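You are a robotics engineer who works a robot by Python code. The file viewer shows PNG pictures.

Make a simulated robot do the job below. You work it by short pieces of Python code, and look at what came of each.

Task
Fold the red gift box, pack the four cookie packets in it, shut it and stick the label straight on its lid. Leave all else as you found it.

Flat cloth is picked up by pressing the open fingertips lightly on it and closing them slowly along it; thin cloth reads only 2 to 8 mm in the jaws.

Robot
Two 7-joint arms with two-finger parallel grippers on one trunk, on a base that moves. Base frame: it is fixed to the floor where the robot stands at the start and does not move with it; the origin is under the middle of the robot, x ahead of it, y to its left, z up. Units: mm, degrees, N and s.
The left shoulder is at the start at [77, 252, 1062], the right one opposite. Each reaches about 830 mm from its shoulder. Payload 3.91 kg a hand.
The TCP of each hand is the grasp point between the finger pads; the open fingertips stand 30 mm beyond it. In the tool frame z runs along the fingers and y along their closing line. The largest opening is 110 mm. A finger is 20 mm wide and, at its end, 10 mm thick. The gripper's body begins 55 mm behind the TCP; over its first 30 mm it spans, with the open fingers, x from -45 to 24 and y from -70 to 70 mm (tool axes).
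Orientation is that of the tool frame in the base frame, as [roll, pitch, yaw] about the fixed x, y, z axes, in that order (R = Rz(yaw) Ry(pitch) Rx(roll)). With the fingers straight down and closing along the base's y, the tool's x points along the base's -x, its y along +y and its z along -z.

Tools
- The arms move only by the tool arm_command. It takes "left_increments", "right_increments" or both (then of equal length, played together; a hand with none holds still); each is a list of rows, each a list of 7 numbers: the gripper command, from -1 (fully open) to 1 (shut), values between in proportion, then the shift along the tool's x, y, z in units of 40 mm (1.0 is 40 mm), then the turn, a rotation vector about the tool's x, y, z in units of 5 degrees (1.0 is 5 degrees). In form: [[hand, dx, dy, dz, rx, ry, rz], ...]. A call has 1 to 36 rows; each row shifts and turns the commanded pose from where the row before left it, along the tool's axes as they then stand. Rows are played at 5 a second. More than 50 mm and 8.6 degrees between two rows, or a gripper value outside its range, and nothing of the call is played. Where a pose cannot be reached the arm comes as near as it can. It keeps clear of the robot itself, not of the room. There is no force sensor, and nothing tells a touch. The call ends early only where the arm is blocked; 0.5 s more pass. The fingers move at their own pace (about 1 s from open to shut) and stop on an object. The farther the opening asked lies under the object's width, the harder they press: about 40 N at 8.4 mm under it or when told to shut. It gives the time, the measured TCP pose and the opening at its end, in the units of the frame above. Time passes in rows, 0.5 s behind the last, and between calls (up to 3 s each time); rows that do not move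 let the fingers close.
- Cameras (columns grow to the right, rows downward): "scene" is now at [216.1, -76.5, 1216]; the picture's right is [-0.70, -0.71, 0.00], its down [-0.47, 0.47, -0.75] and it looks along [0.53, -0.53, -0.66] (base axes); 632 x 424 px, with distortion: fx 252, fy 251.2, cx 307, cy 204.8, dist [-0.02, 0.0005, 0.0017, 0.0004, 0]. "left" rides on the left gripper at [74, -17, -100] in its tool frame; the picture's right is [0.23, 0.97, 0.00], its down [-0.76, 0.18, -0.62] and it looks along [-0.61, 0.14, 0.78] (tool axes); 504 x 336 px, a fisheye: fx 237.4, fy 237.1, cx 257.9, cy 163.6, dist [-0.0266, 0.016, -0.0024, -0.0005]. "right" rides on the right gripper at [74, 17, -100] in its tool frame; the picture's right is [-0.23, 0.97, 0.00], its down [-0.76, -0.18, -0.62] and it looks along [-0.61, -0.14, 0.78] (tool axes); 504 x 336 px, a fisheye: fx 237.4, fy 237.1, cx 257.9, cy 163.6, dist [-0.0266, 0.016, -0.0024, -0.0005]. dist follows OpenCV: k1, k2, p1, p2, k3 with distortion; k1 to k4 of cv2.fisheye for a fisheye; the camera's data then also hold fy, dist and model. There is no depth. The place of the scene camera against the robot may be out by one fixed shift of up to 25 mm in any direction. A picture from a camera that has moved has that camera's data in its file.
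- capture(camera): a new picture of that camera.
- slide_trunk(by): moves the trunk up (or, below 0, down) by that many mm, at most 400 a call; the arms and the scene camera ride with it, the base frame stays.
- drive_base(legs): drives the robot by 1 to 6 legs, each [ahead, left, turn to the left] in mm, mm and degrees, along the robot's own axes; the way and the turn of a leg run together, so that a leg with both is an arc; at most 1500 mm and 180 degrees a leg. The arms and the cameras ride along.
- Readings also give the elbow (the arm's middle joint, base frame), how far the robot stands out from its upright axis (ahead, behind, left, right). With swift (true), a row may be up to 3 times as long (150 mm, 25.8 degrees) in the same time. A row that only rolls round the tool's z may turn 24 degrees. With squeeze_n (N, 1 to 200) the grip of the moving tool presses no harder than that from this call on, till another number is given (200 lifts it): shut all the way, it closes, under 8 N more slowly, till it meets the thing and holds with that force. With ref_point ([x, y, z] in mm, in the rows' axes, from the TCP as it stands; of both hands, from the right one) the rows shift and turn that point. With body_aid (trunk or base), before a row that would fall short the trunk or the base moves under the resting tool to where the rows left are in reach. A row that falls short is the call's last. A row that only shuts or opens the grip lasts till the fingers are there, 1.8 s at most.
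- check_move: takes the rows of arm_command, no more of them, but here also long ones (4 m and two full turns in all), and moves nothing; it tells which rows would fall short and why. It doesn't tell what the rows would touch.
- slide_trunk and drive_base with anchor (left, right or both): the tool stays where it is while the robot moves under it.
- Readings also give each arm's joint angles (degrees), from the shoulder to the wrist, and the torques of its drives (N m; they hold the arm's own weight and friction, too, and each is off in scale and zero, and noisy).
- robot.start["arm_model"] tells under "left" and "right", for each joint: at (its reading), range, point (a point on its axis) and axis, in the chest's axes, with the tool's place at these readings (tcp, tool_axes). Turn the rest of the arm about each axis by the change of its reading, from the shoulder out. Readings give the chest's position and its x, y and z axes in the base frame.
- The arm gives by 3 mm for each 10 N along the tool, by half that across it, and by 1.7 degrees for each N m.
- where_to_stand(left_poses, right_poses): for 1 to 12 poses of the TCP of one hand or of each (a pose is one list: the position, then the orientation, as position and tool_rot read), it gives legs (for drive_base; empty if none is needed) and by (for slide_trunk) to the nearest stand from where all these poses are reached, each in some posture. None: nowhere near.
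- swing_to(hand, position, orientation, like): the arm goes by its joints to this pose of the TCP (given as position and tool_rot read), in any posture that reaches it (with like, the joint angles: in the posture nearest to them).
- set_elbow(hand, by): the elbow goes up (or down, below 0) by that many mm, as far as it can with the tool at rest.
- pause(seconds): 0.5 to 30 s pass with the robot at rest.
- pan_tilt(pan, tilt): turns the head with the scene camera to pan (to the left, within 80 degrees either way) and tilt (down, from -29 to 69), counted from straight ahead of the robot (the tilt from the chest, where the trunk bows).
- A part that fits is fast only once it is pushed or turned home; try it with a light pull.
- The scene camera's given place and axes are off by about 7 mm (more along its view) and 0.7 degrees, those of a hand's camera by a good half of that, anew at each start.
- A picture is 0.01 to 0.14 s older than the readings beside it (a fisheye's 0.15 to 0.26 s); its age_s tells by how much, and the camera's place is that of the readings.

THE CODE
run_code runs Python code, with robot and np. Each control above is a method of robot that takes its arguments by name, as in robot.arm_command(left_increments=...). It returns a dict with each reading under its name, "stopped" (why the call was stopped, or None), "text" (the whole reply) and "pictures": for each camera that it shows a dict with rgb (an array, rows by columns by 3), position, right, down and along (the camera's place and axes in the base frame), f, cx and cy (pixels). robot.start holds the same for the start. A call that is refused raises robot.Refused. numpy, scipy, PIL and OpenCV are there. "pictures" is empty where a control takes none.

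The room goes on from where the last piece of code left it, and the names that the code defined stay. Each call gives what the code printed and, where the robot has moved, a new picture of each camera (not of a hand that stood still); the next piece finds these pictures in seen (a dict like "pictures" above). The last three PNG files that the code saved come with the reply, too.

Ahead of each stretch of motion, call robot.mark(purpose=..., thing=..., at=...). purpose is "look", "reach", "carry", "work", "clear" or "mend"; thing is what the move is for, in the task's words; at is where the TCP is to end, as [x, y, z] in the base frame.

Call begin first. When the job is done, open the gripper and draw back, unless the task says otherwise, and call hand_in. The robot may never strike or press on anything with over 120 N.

Request:
begin()

```text
The code runs in /workdir/runs/start0.
clock: 0.0
left_position: [430.9, -24.8, 1030.9]
left_tool_rot: [-179.9, -0.1, 179.9]
left_opening: 110.0
left_joint angles: [126.9, 5.9, -67.5, 95.0, -82.9, 112.4, -88.6]
left_joint torques: [18.44, 0.76, 6.84, -0.08, 0.05, -0.2, -0.03]
left_elbow: [408.9, 259.2, 1101.7]
right_position: [319.6, -415.5, 1028.9]
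right_tool_rot: [-180.0, 0.0, -179.9]
right_opening: 109.8
right_joint angles: [30.1, 90.1, 35.0, 128.9, -67.9, 114.9, -136.2]
right_joint torques: [6.47, 12.29, 5.85, -2.32, 0.0, -0.03, -0.05]
right_elbow: [104.0, -586.2, 1075.8]
trunk travel left (down, up): [-325.0, 189.0]
robot x, y, heading: [-0.1, 2.3, -0.1]
stands out: [490.0, 311.0, 322.0, 652.0]
chest position: [59.7, -0.3, 1072.6]
chest axes: [[0.8457, 0.0, -0.5337], [0.0, 1.0, 0.0], [0.5337, 0.0, 0.8457]]
head pan, tilt: [-44.7, 41.5]
at 0 s; pictures: scene, right, left
```

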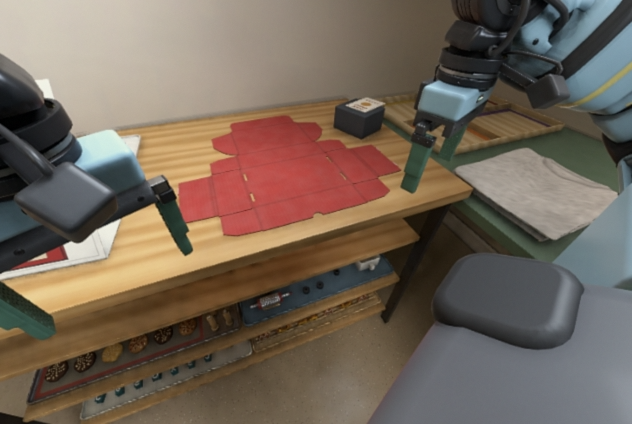

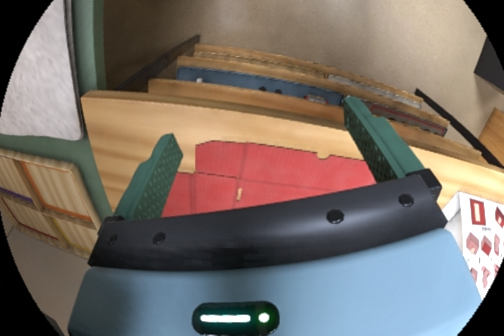

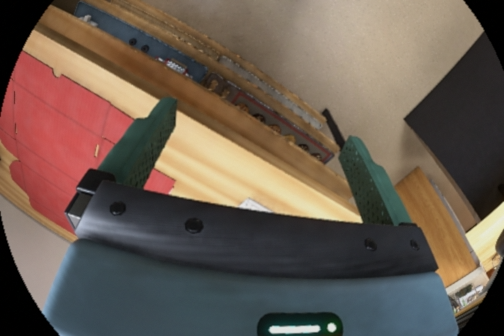

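```python
import cv2, json
from PIL import Image
s=robot.start
for k,v in s.items():
    if k=='pictures':
        for c,p in v.items():
            print(c,{kk:(vv if kk!='rgb' else vv.shape) for kk,vv in p.items()})
    else: print(k,v)
print([m for m in dir(robot) if not m.startswith('_')])
def save(rgb,name,scale=2,crop=None):
    a=np.array(rgb)
    if crop: a=a[crop[1]:crop[3],crop[0]:crop[2]]
    a=cv2.resize(a,None,fx=scale,fy=scale,interpolation=cv2.INTER_CUBIC)
    Image.fromarray(a).save(name)
save(s['pictures']['scene']['rgb'],'a.png',2.5)
```

```text
stopped None
text clock: 0.0
left_position: [430.9, -24.8, 1030.9]
left_tool_rot: [-179.9, -0.1, 179.9]
left_opening: 110.0
left_joint angles: [126.9, 5.9, -67.5, 95.0, -82.9, 112.4, -88.6]
left_joint torques: [18.44, 0.76, 6.84, -0.08, 0.05, -0.2, -0.03]
left_elbow: [408.9, 259.2, 1101.7]
right_position: [319.6, -415.5, 1028.9]
right_tool_rot: [-180.0, 0.0, -179.9]
right_opening: 109.8
right_joint angles: [30.1, 90.1, 35.0, 128.9, -67.9, 114.9, -136.2]
right_joint torques: [6.47, 12.29, 5.85, -2.32, 0.0, -0.03, -0.05]
right_elbow: [104.0, -586.2, 1075.8]
trunk travel left (down, up): [-325.0, 189.0]
robot x, y, heading: [-0.1, 2.3, -0.1]
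stands out: [490.0, 311.0, 322.0, 652.0]
chest position: [59.7, -0.3, 1072.6]
chest axes: [[0.8457, 0.0, -0.5337], [0.0, 1.0, 0.0], [0.5337, 0.0, 0.8457]]
head pan, tilt: [-44.7, 41.5]
clock 0.0
left_position [430.9, -24.8, 1030.9]
left_tool_rot [-179.9, -0.1, 179.9]
left_opening 110.0
left_joint angles [126.9, 5.9, -67.5, 95.0, -82.9, 112.4, -88.6]
left_joint torques [18.44, 0.76, 6.84, -0.08, 0.05, -0.2, -0.03]
left_elbow [408.9, 259.2, 1101.7]
right_position [319.6, -415.5, 1028.9]
right_tool_rot [-180.0, 0.0, -179.9]
right_opening 109.8
right_joint angles [30.1, 90.1, 35.0, 128.9, -67.9, 114.9, -136.2]
right_joint torques [6.47, 12.29, 5.85, -2.32, 0.0, -0.03, -0.05]
right_elbow [104.0, -586.2, 1075.8]
trunk travel left (down, up) [-325.0, 189.0]
robot x, y, heading [-0.1, 2.3, -0.1]
stands out [490.0, 311.0, 322.0, 652.0]
chest position [59.7, -0.3, 1072.6]
chest axes [[0.8457, 0.0, -0.5337], [0.0, 1.0, 0.0], [0.5337, 0.0, 0.8457]]
head pan, tilt [-44.7, 41.5]
scene {'position': array([ 216.1,  -76.5, 1216. ]), 'right': array([-0.703 , -0.7112,  0.    ]), 'down': array([-0.4711,  0.4656, -0.7492]), 'along': array([ 0.5329, -0.5267, -0.6623]), 'f': 252.0, 'cx': 307.0, 'cy': 204.8, 'fy': 251.2, 'dist': array([-0.02  ,  0.0005,  0.0017,  0.0004,  0.    ]), 'model': 'radial', 'age_s': 0.027, 'rgb': (424, 632, 3)}
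right {'position': array([ 245.7, -398. , 1128.3]), 'right': array([2.289e-01, 9.734e-01, 7.000e-04]), 'down': array([ 0.7618, -0.1796,  0.6224]), 'along': array([ 0.606 , -0.142 , -0.7827]), 'f': 237.4, 'cx': 257.9, 'cy': 163.6, 'fy': 237.1, 'dist': array([-0.0266,  0.016 , -0.0024, -0.0005]), 'model': 'fisheye', 'age_s': 0.197, 'rgb': (336, 504, 3)}
left {'position': array([ 357.1,  -40.6, 1130.6]), 'right': array([-0.2275,  0.9738, -0.0012]), 'down': array([0.7614, 0.1786, 0.6232]), 'along': array([ 0.6071,  0.1408, -0.782 ]), 'f': 237.4, 'cx': 257.9, 'cy': 163.6, 'fy': 237.1, 'dist': array([-0.0266,  0.016 , -0.0024, -0.0005]), 'model': 'fisheye', 'age_s': 0.241, 'rgb': (336, 504, 3)}
arm_model {'left': {'at': [126.89, 5.89, -67.51, 95.02, -82.91, 112.37, -88.55], 'range': [[-66.0, 170.0], [-23.0, 147.0], [-147.0, 147.0], [2.0, 144.0], [-164.0, 164.0], [-115.0, 115.0], [-172.0, 172.0]], 'point': [[20.0, 182.0, 0.0], [20.0, 252.0, 0.0], [99.4, 262.2, 59.6], [280.2, 258.6, 209.6], [281.6, 168.4, 258.8], [235.1, -24.8, 323.4], [264.4, -24.8, 276.9]], 'axis': [[0.0, -1.0, 0.0], [-0.6003, 0.0, 0.7998], [-0.7956, -0.1026, -0.5971], [0.586, -0.3805, -0.7154], [0.2228, 0.9245, -0.3093], [0.8454, -0.0253, 0.5335], [-0.5337, -0.0001, 0.8457]], 'slides': [False, False, False, False, False, False, False], 'tcp': [336.5, -24.8, 162.7], 'tool_axes': [[-0.8457, 0.0, -0.5337], [0.0, 1.0, 0.0001], [0.5337, 0.0001, -0.8457]]}, 'right': {'at': [30.12, 90.09, 34.96, 128.85, -67.9, 114.9, -136.17], 'range': [[-66.0, 170.0], [-23.0, 147.0], [-147.0, 147.0], [2.0, 144.0], [-164.0, 164.0], [-115.0, 115.0], [-172.0, 172.0]], 'point': [[20.0, -182.0, 0.0], [20.0, -252.0, 0.0], [19.9, -351.8, 0.1], [32.4, -584.8, 27.6], [72.6, -546.4, 114.1], [141.3, -415.2, 261.4], [170.6, -415.2, 214.9]], 'axis':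 [[0.0, -1.0, 0.0], [-0.865, 0.0, -0.5017], [-0.0008, -1.0, 0.0013], [-0.9069, 0.0012, 0.4214], [0.3286, 0.628, 0.7054], [-0.5856, 0.7215, -0.3695], [0.5338, 0.0001, -0.8456]], 'slides': [False, False, False, False, False, False, False], 'tcp': [242.7, -415.2, 100.8], 'tool_axes': [[-0.8456, 0.0002, -0.5338], [0.0001, 1.0, 0.0002], [0.5338, 0.0001, -0.8456]]}}
['Refused', 'start']
at 0 s; pictures: a.png
```

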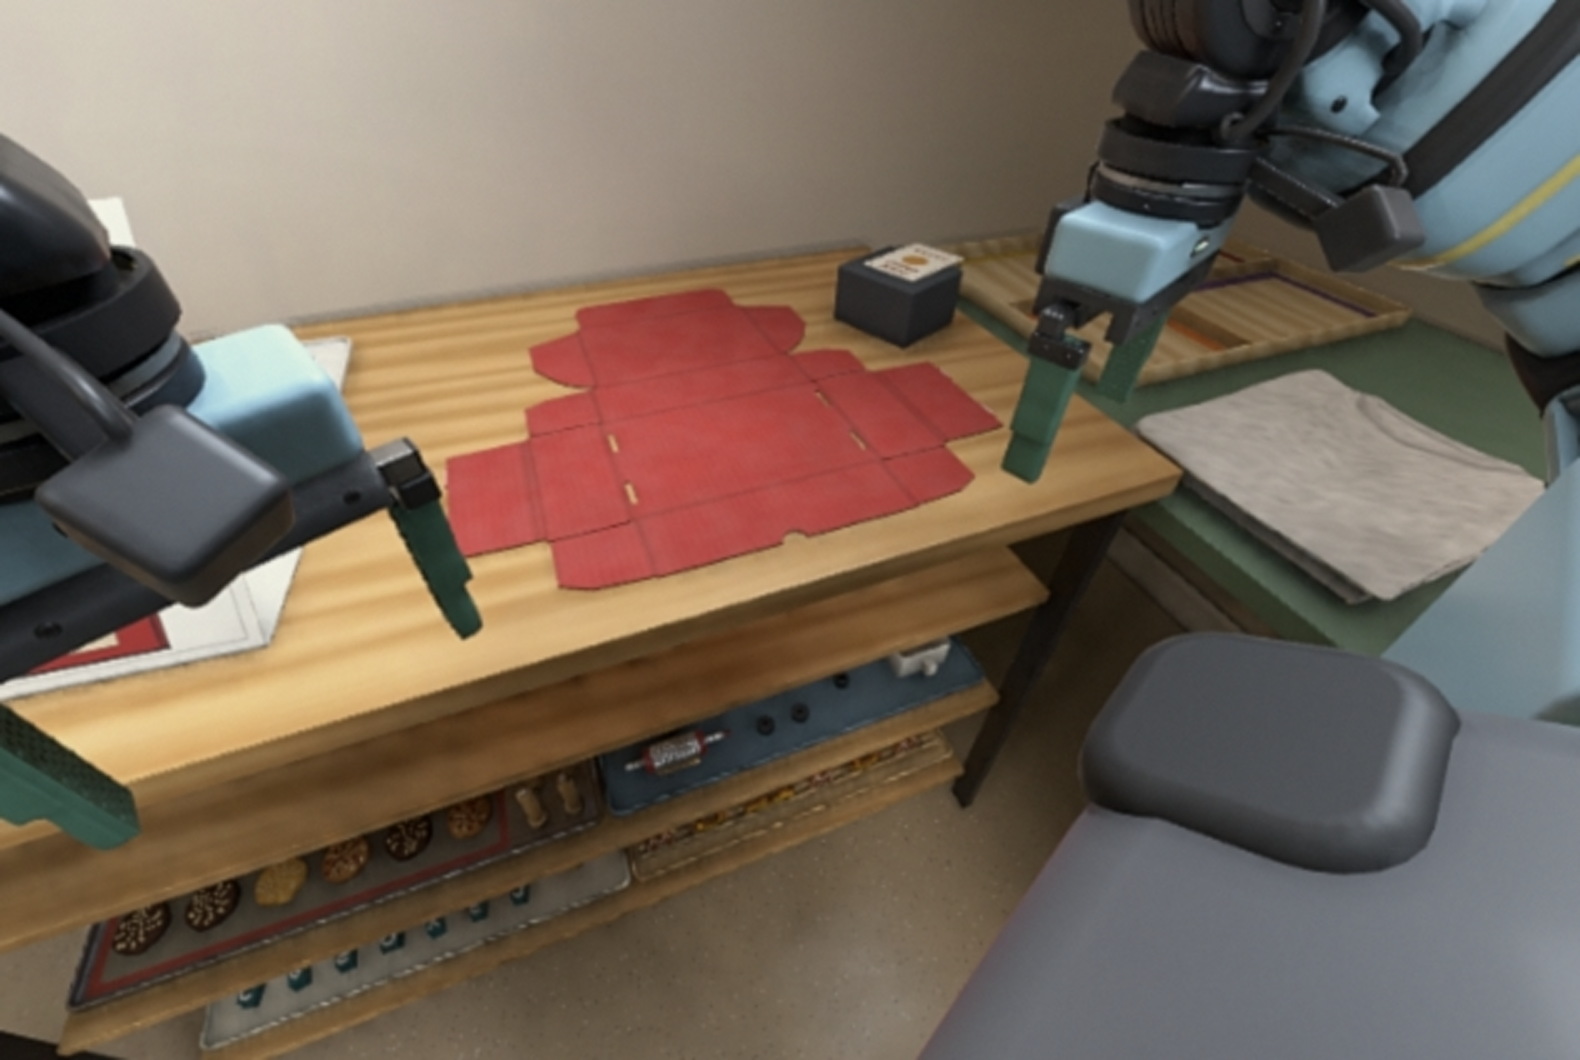

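```python
from scipy.spatial.transform import Rotation as Rot
def proj(p,P):
    P=np.atleast_2d(np.array(P,float))
    d=P-p['position']
    c=np.stack([d@p['right'],d@p['down'],d@p['along']],1)
    K=np.array([[p['f'],0,p['cx']],[0,p['fy'],p['cy']],[0,0,1]])
    if p['model']=='fisheye':
        r=np.hypot(c[:,0],c[:,1]); th=np.arctan2(r,c[:,2]); k=p['dist']
        td=th*(1+k[0]*th**2+k[1]*th**4+k[2]*th**6+k[3]*th**8)
        x=td*c[:,0]/np.maximum(r,1e-9); y=td*c[:,1]/np.maximum(r,1e-9)
    else:
        x0=c[:,0]/c[:,2]; y0=c[:,1]/c[:,2]; k1,k2,p1,p2,k3=p['dist']; r2=x0*x0+y0*y0
        m=1+k1*r2+k2*r2**2+k3*r2**3
        x=x0*m+2*p1*x0*y0+p2*(r2+2*x0*x0); y=y0*m+p1*(r2+2*y0*y0)+2*p2*x0*y0
        x=np.where(c[:,2]>0,x,1e3)
    return np.stack([p['f']*x+p['cx'],p['fy']*y+p['cy']],1)
def ray(p,uv):
    x=(uv[0]-p['cx'])/p['f']; y=(uv[1]-p['cy'])/p['fy']
    if p['model']=='fisheye':
        td=np.hypot(x,y); th=td; k=p['dist']
        for i in range(20): th=td/(1+k[0]*th**2+k[1]*th**4+k[2]*th**6+k[3]*th**8)
        c=np.array([np.sin(th)*x/max(td,1e-9),np.sin(th)*y/max(td,1e-9),np.cos(th)])
    else:
        k1,k2,p1,p2,k3=p['dist']; x0,y0=x,y
        for i in range(20):
            r2=x0*x0+y0*y0; m=1+k1*r2+k2*r2**2+k3*r2**3
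            x0,y0=(x-2*p1*x0*y0-p2*(r2+2*x0*x0))/m,(y-p1*(r2+2*y0*y0)-2*p2*x0*y0)/m
        c=np.array([x0,y0,1.]); c/=np.linalg.norm(c)
    return c[0]*p['right']+c[1]*p['down']+c[2]*p['along']
def onz(p,uv,z):
    d=ray(p,uv); return p['position']+d*(z-p['position'][2])/d[2]
def tri(obs):
    A=np.zeros((3,3)); b=np.zeros(3)
    for p,uv in obs:
        d=ray(p,uv); M=np.eye(3)-np.outer(d,d); A+=M; b+=M@p['position']
    X=np.linalg.solve(A,b)
    return X,[np.round(proj(p,X)[0]-np.array(uv),1) for p,uv in obs]
S0=s['pictures']
save(S0['right']['rgb'],'b.png',3)
robot.mark(purpose='look',thing='the cookie packets and the leaflet',at=[430.9,-24.8,1030.9])
r=robot.pan_tilt(pan=5,tilt=25)
print(r['text'])
```

```text
clock: 1.6
left_position: [430.9, -24.7, 1030.9]
left_tool_rot: [-179.9, -0.1, 179.9]
left_opening: 110.0
left_joint angles: [126.9, 5.9, -67.5, 95.0, -82.9, 112.4, -88.6]
left_joint torques: [18.03, 0.47, 7.55, -0.39, 0.1, -0.22, -0.1]
left_elbow: [408.9, 259.2, 1101.7]
right_position: [319.6, -415.5, 1028.9]
right_tool_rot: [-180.0, 0.0, -179.9]
right_opening: 109.8
right_joint angles: [30.1, 90.1, 35.0, 128.9, -67.9, 114.9, -136.2]
right_joint torques: [6.49, 12.44, 5.94, -2.35, 0.0, -0.03, -0.04]
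right_elbow: [104.0, -586.2, 1075.8]
trunk travel left (down, up): [-325.0, 189.0]
robot x, y, heading: [-0.1, 2.3, -0.1]
stands out: [490.0, 311.0, 322.0, 652.0]
chest position: [59.7, -0.3, 1072.6]
chest axes: [[0.8457, 0.0, -0.5336], [0.0, 1.0, 0.0], [0.5336, 0.0, 0.8457]]
head pan, tilt: [5.0, 25.0]
at 2 s; pictures: scene, b.png
```

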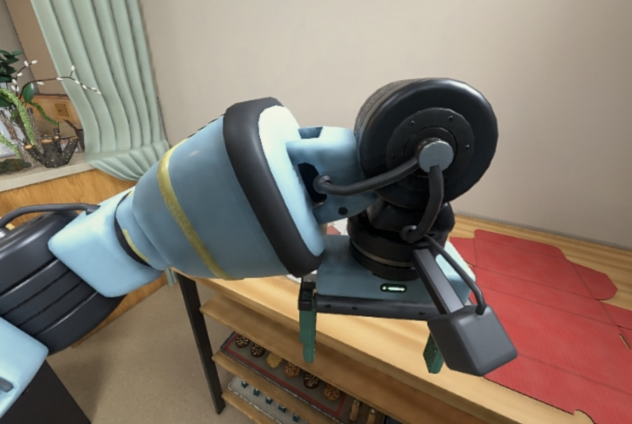

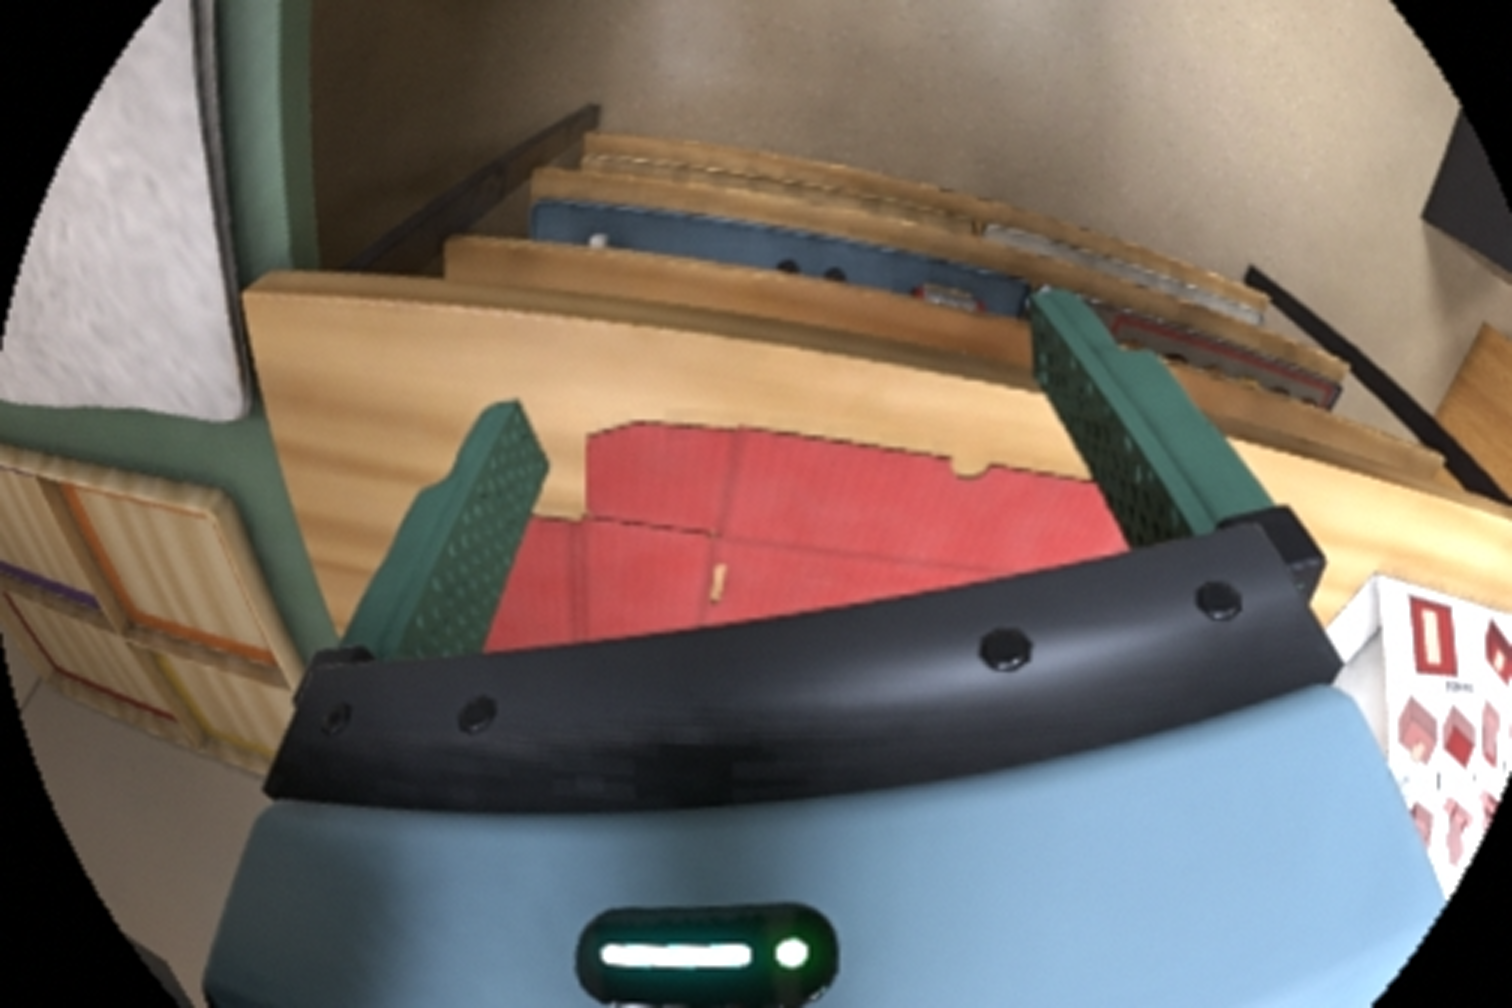

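```python
S1=seen['scene']
print({k:v for k,v in S1.items() if k!='rgb'})
def u(x,y,sc,crop=(0,0)): return ((x+0.5)/sc-0.5+crop[0],(y+0.5)/sc-0.5+crop[1])
print(tri([(S0['scene'],u(795,537,2.5)),(S0['right'],u(968,470,3)),(S0['left'],(57,73))]))
print(tri([(S0['scene'],u(1182,474,2.5)),(S0['right'],u(245,292,3))]))
print(tri([(S0['scene'],u(858,441,2.5)),(S0['right'],u(718,583,3))]))
print(tri([(S0['scene'],u(972,479,2.5)),(S0['right'],u(588,436,3))]))
save(S0['left']['rgb'],'b.png',3)
save(S1['rgb'],'a.png',2.5)
```

```text
{'position': array([ 260.4,   10.5, 1249.4]), 'right': array([ 0.0864, -0.9963,  0.    ]), 'down': array([-0.4215, -0.0365, -0.9061]), 'along': array([ 0.9027,  0.0782, -0.4231]), 'f': 252.0, 'cx': 307.0, 'cy': 204.8, 'fy': 251.2, 'dist': array([-0.02  ,  0.0005,  0.0017,  0.0004,  0.    ]), 'model': 'radial', 'age_s': 0.035}
(array([ 474.83742129, -352.61428931,  843.58687639]), [array([-3.8,  3.8]), array([-1.6,  0.2]), array([-5.3,  0.2])])
(array([ 272.45991087, -666.11948516,  862.80056313]), [array([-0.3, -0.1]), array([-0.2, -0.3])])
(array([ 510.50315178, -491.54796023,  862.00681002]), [array([0.5, 1.3]), array([0. , 2.1])])
(array([ 404.05086906, -524.73865064,  858.66587202]), [array([0.4, 0.6]), array([0.2, 1.3])])
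at 2 s; pictures: b.png, a.png
```

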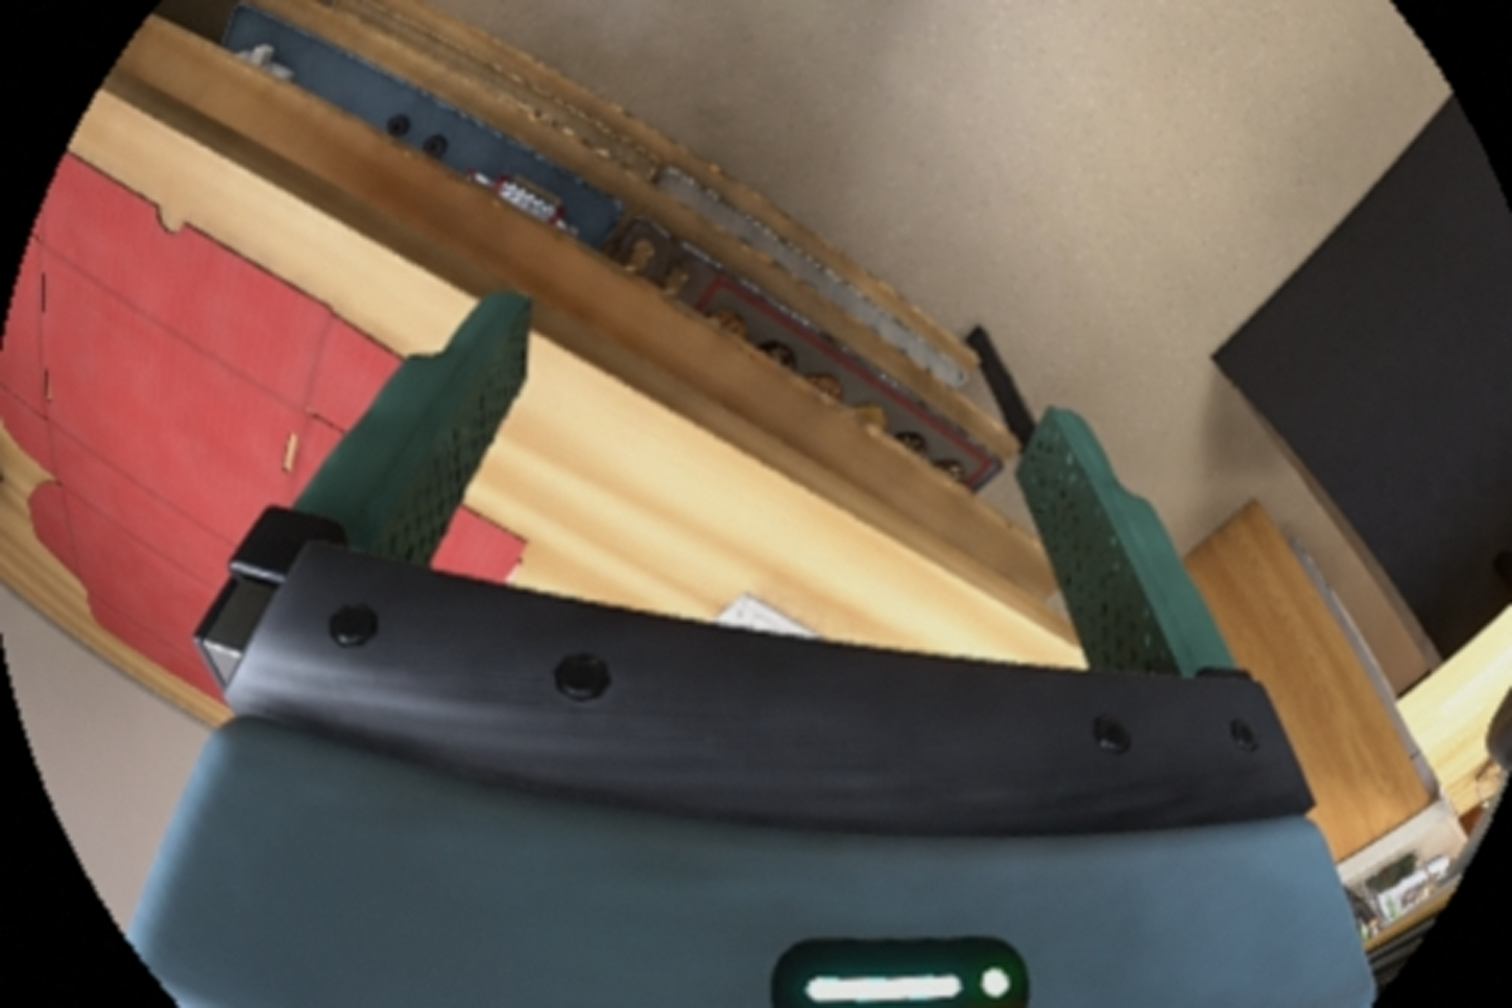

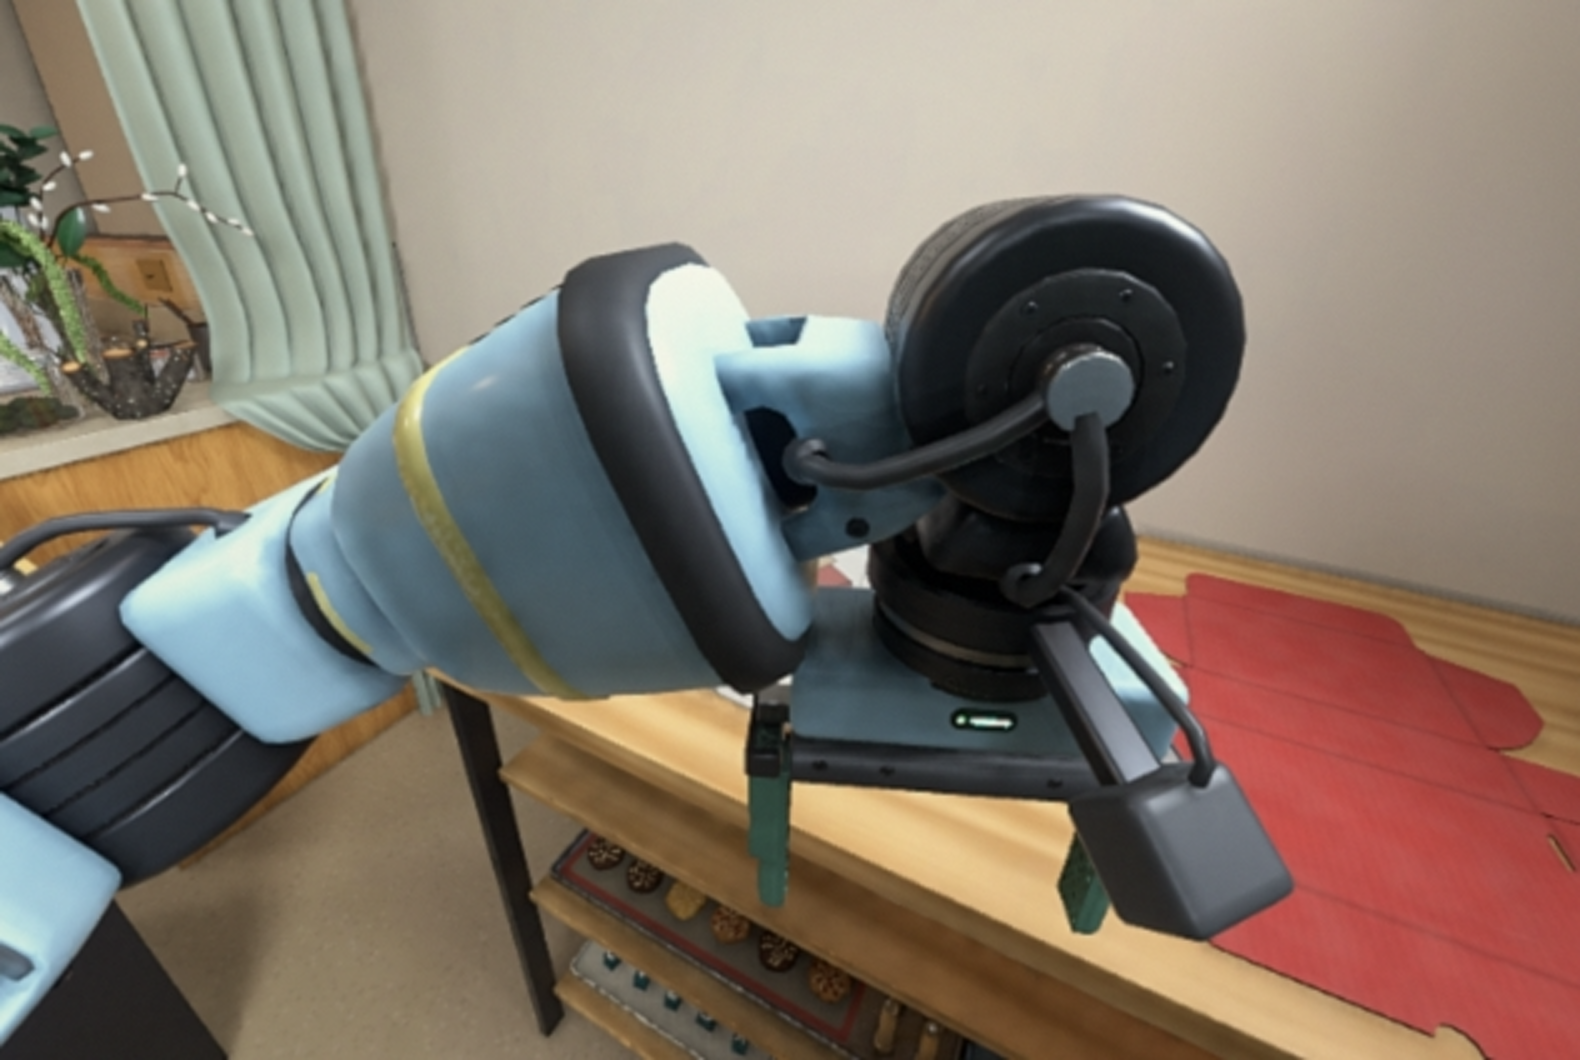

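```python
def ortho(p,z,c,yaw,xr,yr,res=1.0,grid=50,name=None):
    # picture: up = local +x, left = local +y
    xs=np.arange(xr[1],xr[0],-res); ys=np.arange(yr[1],yr[0],-res)
    X,Y=np.meshgrid(xs,ys,indexing='ij'); a=np.radians(yaw)
    P=np.stack([c[0]+X*np.cos(a)-Y*np.sin(a),c[1]+X*np.sin(a)+Y*np.cos(a),np.full_like(X,z,dtype=float)],-1).reshape(-1,3)
    uv=proj(p,P).reshape(X.shape+(2,)).astype(np.float32)
    im=cv2.remap(np.ascontiguousarray(p['rgb']),uv[...,0],uv[...,1],cv2.INTER_CUBIC)
    if grid:
        ov=im.copy()
        for gx in np.arange(np.ceil(xr[0]/grid)*grid,xr[1],grid):
            rr=int(round((xr[1]-gx)/res)); cv2.line(ov,(0,rr),(im.shape[1],rr),(0,255,255),1)
        for gy in np.arange(np.ceil(yr[0]/grid)*grid,yr[1],grid):
            cc=int(round((yr[1]-gy)/res)); cv2.line(ov,(cc,0),(cc,im.shape[0]),(0,255,255),1)
        im=cv2.addWeighted(im,0.72,ov,0.28,0)
        for gx in np.arange(np.ceil(xr[0]/grid)*grid,xr[1],grid):
            rr=int(round((xr[1]-gx)/res)); cv2.putText(im,str(int(gx)),(2,rr-2),0,0.4,(0,0,255),1)
        for gy in np.arange(np.ceil(yr[0]/grid)*grid,yr[1],grid):
            cc=int(round((yr[1]-gy)/res)); cv2.putText(im,str(int(gy)),(cc+2,12),0,0.4,(0,0,255),1)
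    if name: Image.fromarray(im).save(name)
    return im
ortho(S0['scene'],858,(0,0),0,(100,1100),(-1000,400),1,100,'a.png')
ortho(S0['right'],858,(0,0),0,(100,1100),(-1000,400),1,100,'b.png');
ortho(S0['left'],858,(0,0),0,(100,1100),(-1000,400),1,100,'c.png');
```

```text
at 2 s; pictures: a.png, b.png, c.png
```

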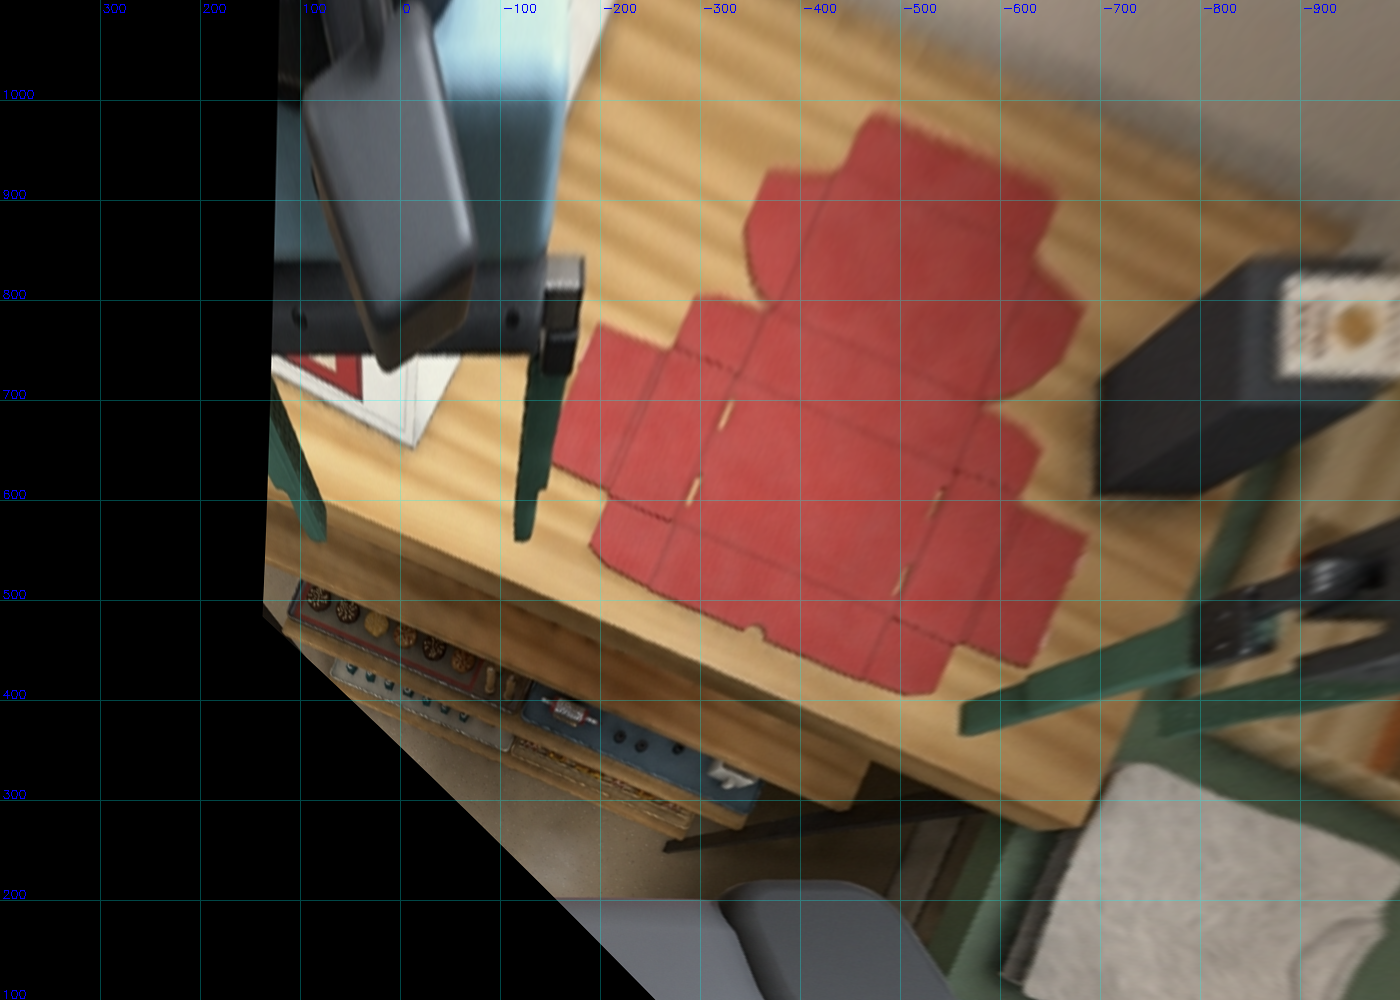

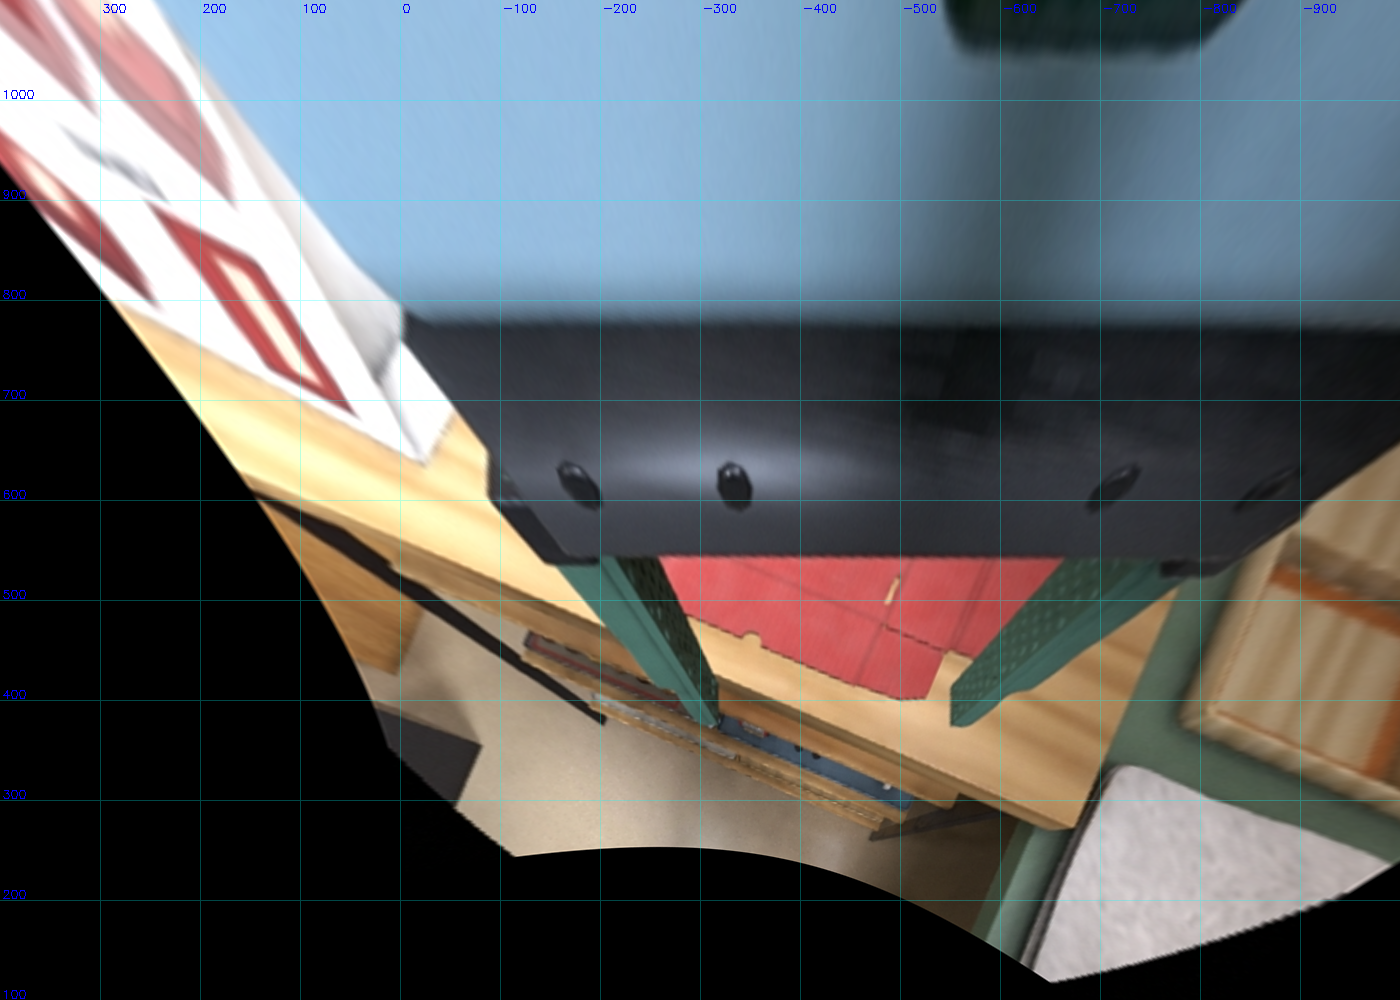

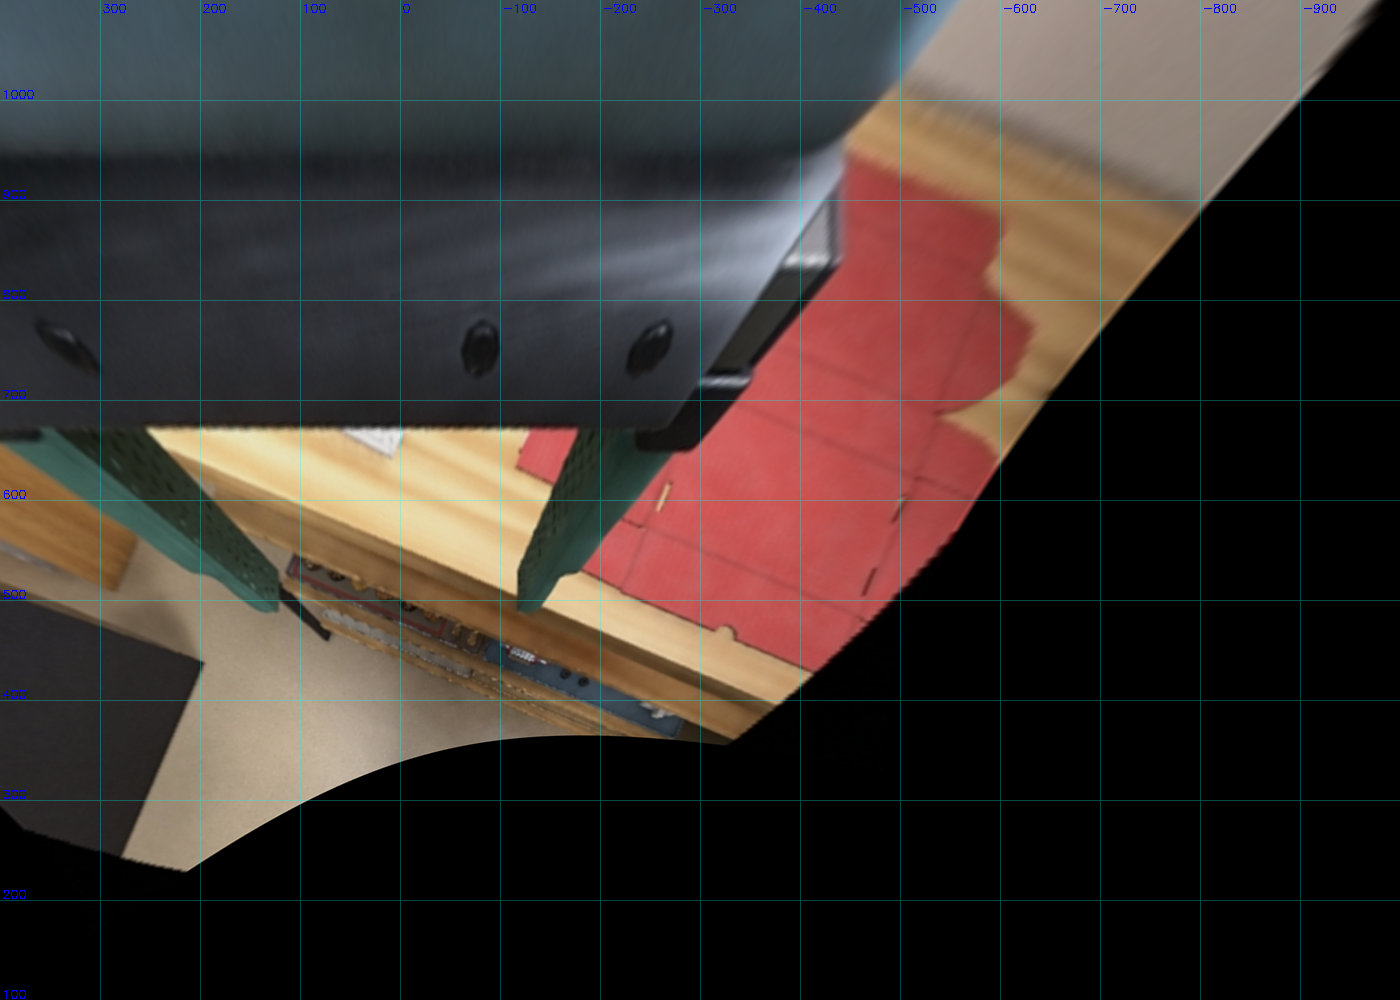

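```python
from scipy.spatial.transform import Slerp
ST={'last':s}
def Rm(rpy): return Rot.from_euler('xyz',rpy,degrees=True).as_matrix()
def rpy(R): return Rot.from_matrix(R).as_euler('xyz',degrees=True)
def meas(h,r=None):
    r=r or ST['last']; return np.array(r[h+'_position'],float),Rm(r[h+'_tool_rot'])
CMD={h:meas(h) for h in('left','right')}
GRIP={'left':-1.0,'right':-1.0}
def g_of(mm): return float(np.clip(1-2*mm/110.,-1,1))
def rows_from(start,poses):
    p,R=start; rows=[]
    for (q,Q,g) in poses:
        d=R.T@(np.array(q)-p)/40; w=Rot.from_matrix(R.T@Q).as_rotvec(degrees=True)/5
        rows.append([float(g)]+[float(x) for x in d]+[float(x) for x in w]); p,R=np.array(q,float),Q
    return rows
def line(a,b,n=None,v=40,w=7.5,ease=True):
    # a,b=(p,R,g); returns poses after a up to b
    dist=np.linalg.norm(np.array(b[0])-a[0]); rv=Rot.from_matrix(a[1].T@b[1]).as_rotvec(); ang=np.degrees(np.linalg.norm(rv))
    if n is None: n=max(1,int(np.ceil(max(dist/v,ang/w))))
    out=[]
    for i in range(1,n+1):
        t=i/n
        out.append((np.array(a[0])+(np.array(b[0])-a[0])*t,a[1]@Rot.from_rotvec(rv*t).as_matrix(),a[2]+(b[2]-a[2])*t))
    return out
def cur(h): return (CMD[h][0].copy(),CMD[h][1].copy(),GRIP[h])
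def path(h,wps,v=40,w=7.5,start=None):
    a=start or cur(h); out=[]
    for wp in wps:
        b=(np.array(wp[0],float) if wp[0] is not None else a[0],wp[1] if wp[1] is not None else a[1],wp[2] if wp[2] is not None else a[2])
        o=wp[3] if len(wp)>3 else {}
        out+=line(a,b,n=o.get('n'),v=o.get('v',v),w=o.get('w',w)); a=b
    return out
def check(L=None,R=None):
    kw={}
    n=max(len(L or []),len(R or []))
    for h,P in(('left',L),('right',R)):
        if P: kw[h+'_increments']=rows_from(CMD[h],P+[P[-1]]*(n-len(P)))
    return robot.check_move(**kw)
L=path('left',[([330,330,1030],Rm([180,0,180]),-1)])
print(check(L)['text'])
```

```text
every row is in reach
at 2 s; pictures: scene
```

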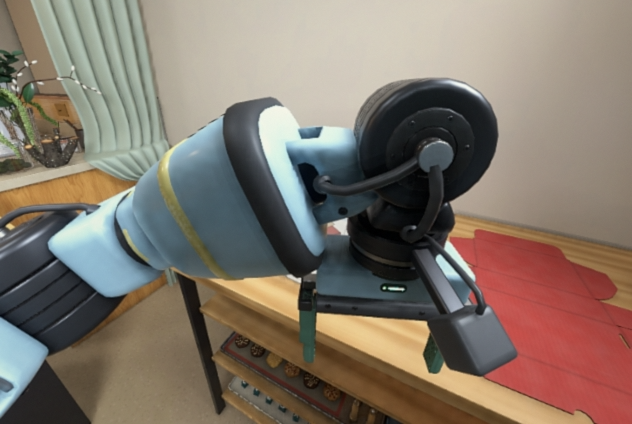

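```python
LOG=[]
def upd(r):
    ST['last']=r
def brief(r=None):
    r=r or ST['last']
    for h in('left','right'):
        p,R=meas(h,r); e=p-CMD[h][0]; er=Rot.from_matrix(R@CMD[h][1].T).as_rotvec(degrees=True)
        print(h,'pos',np.round(p,1),'rot',r[h+'_tool_rot'],'open',r[h+'_opening'],'err',np.round(e,1),np.round(er,1),'J',r[h+'_joint angles'])
    if r.get('stopped'): print('STOPPED',r['stopped'])
def play(L=None,R=None,show=True,**kw):
    n=max(len(L or []),len(R or [])); PP={}
    for h,P in(('left',L),('right',R)):
        if P: PP[h]=P+[P[-1]]*(n-len(P))
    r=None
    for i in range(0,n,36):
        k=dict(kw)
        for h,P in PP.items(): k[h+'_increments']=rows_from(CMD[h],P[i:i+36])
        r=robot.arm_command(**k); upd(r); LOG.append(r)
        for h,P in PP.items():
            e=P[i:i+36][-1]; CMD[h]=(np.array(e[0],float),e[1]); GRIP[h]=e[2]
        extra=[l for l in r['text'].split('\n') if not any(l.startswith(x) for x in('clock','left_','right_','trunk travel','robot x','stands out','chest ','head pan'))]
        if extra: print(extra)
        if r['stopped']:
            print('STOPPED',r['stopped']); break
    if show: brief(r)
    return r
robot.mark(purpose='look',thing='the leaflet and the cookie packets',at=[330,330,1030])
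r=play(L)
print(r['text']); print(r['pictures'].keys())
```

```text
["left joints allow a turn about the tool's z of: [50.0, -290.0]"]
left pos [ 329.8  330.5 1029.4] rot [-179.8, -0.1, 179.8] open 110.0 err [-0.2  0.5 -0.6] [-0.2  0.1 -0.2] J [135.9, 76.9, -70.3, 133.8, -63.5, 110.7, -117.6]
right pos [ 319.7 -415.5 1028.9] rot [-180.0, 0.0, -179.9] open 109.8 err [0.1 0.  0. ] [0. 0. 0.] J [30.0, 89.9, 34.9, 128.9, -68.1, 114.9, -136.2]
clock: 4.0
left_position: [329.8, 330.5, 1029.4]
left_tool_rot: [-179.8, -0.1, 179.8]
left_opening: 110.0
left_joint angles: [135.9, 76.9, -70.3, 133.8, -63.5, 110.7, -117.6]
left_joint torques: [9.36, -2.72, 5.61, -2.07, 0.2, -0.21, -0.06]
left_elbow: [173.8, 567.2, 1094.6]
right_position: [319.7, -415.5, 1028.9]
right_tool_rot: [-180.0, 0.0, -179.9]
right_opening: 109.8
right_joint angles: [30.0, 89.9, 34.9, 128.9, -68.1, 114.9, -136.2]
right_joint torques: [6.15, 13.21, 5.76, -2.17, -0.06, -0.06, -0.02]
right_elbow: [104.0, -586.2, 1075.8]
left joints allow a turn about the tool's z of: [50.0, -290.0]
trunk travel left (down, up): [-325.0, 189.0]
robot x, y, heading: [-0.1, 2.3, -0.1]
stands out: [379.0, 311.0, 639.0, 652.0]
chest position: [59.6, -0.2, 1073.5]
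chest axes: [[0.8463, 0.0, -0.5327], [0.0001, 1.0, 0.0001], [0.5327, -0.0001, 0.8463]]
head pan, tilt: [5.0, 25.0]
dict_keys([])
at 4 s; pictures: scene, left
```

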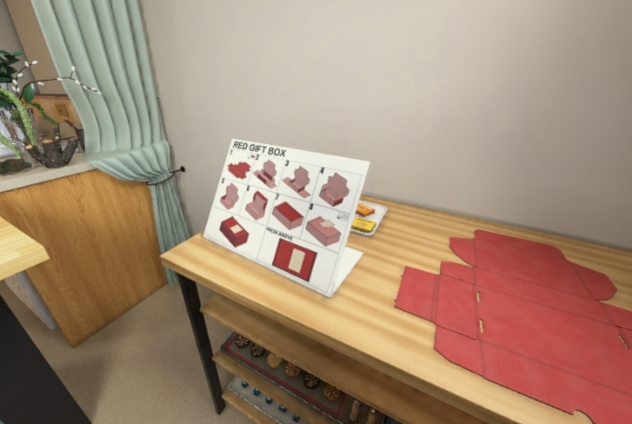

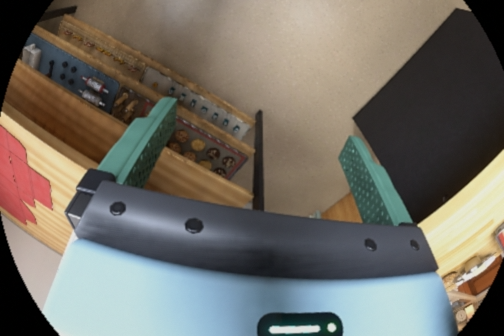

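```python
def cap(cam,n=1):
    ims=[]
    for i in range(n):
        r=robot.capture(camera=cam); p=r['pictures'][cam]; ims.append(p['rgb'].astype(float))
    p=dict(p); p['rgb']=np.clip(np.mean(ims,0)+0.5,0,255).astype(np.uint8); return p
S2=cap('scene',6)
save(S2['rgb'],'a.png',7,(195,130,395,305))
H=cv2.getPerspectiveTransform(np.float32([[0,0],[1400,0],[1400,1050],[0,1050]]),np.float32([[232.5,138.5],[369.5,161.5],[330,297],[203.5,235.5]]))
im=cv2.warpPerspective(S2['rgb'],H,(1400,1050),flags=cv2.INTER_LANCZOS4|cv2.WARP_INVERSE_MAP); Image.fromarray(im).save('b.png')
print(ST['last']['clock'], robot.capture(camera='scene').get('clock'))
```

```text
4.0 None
at 4 s; pictures: a.png, b.png
```

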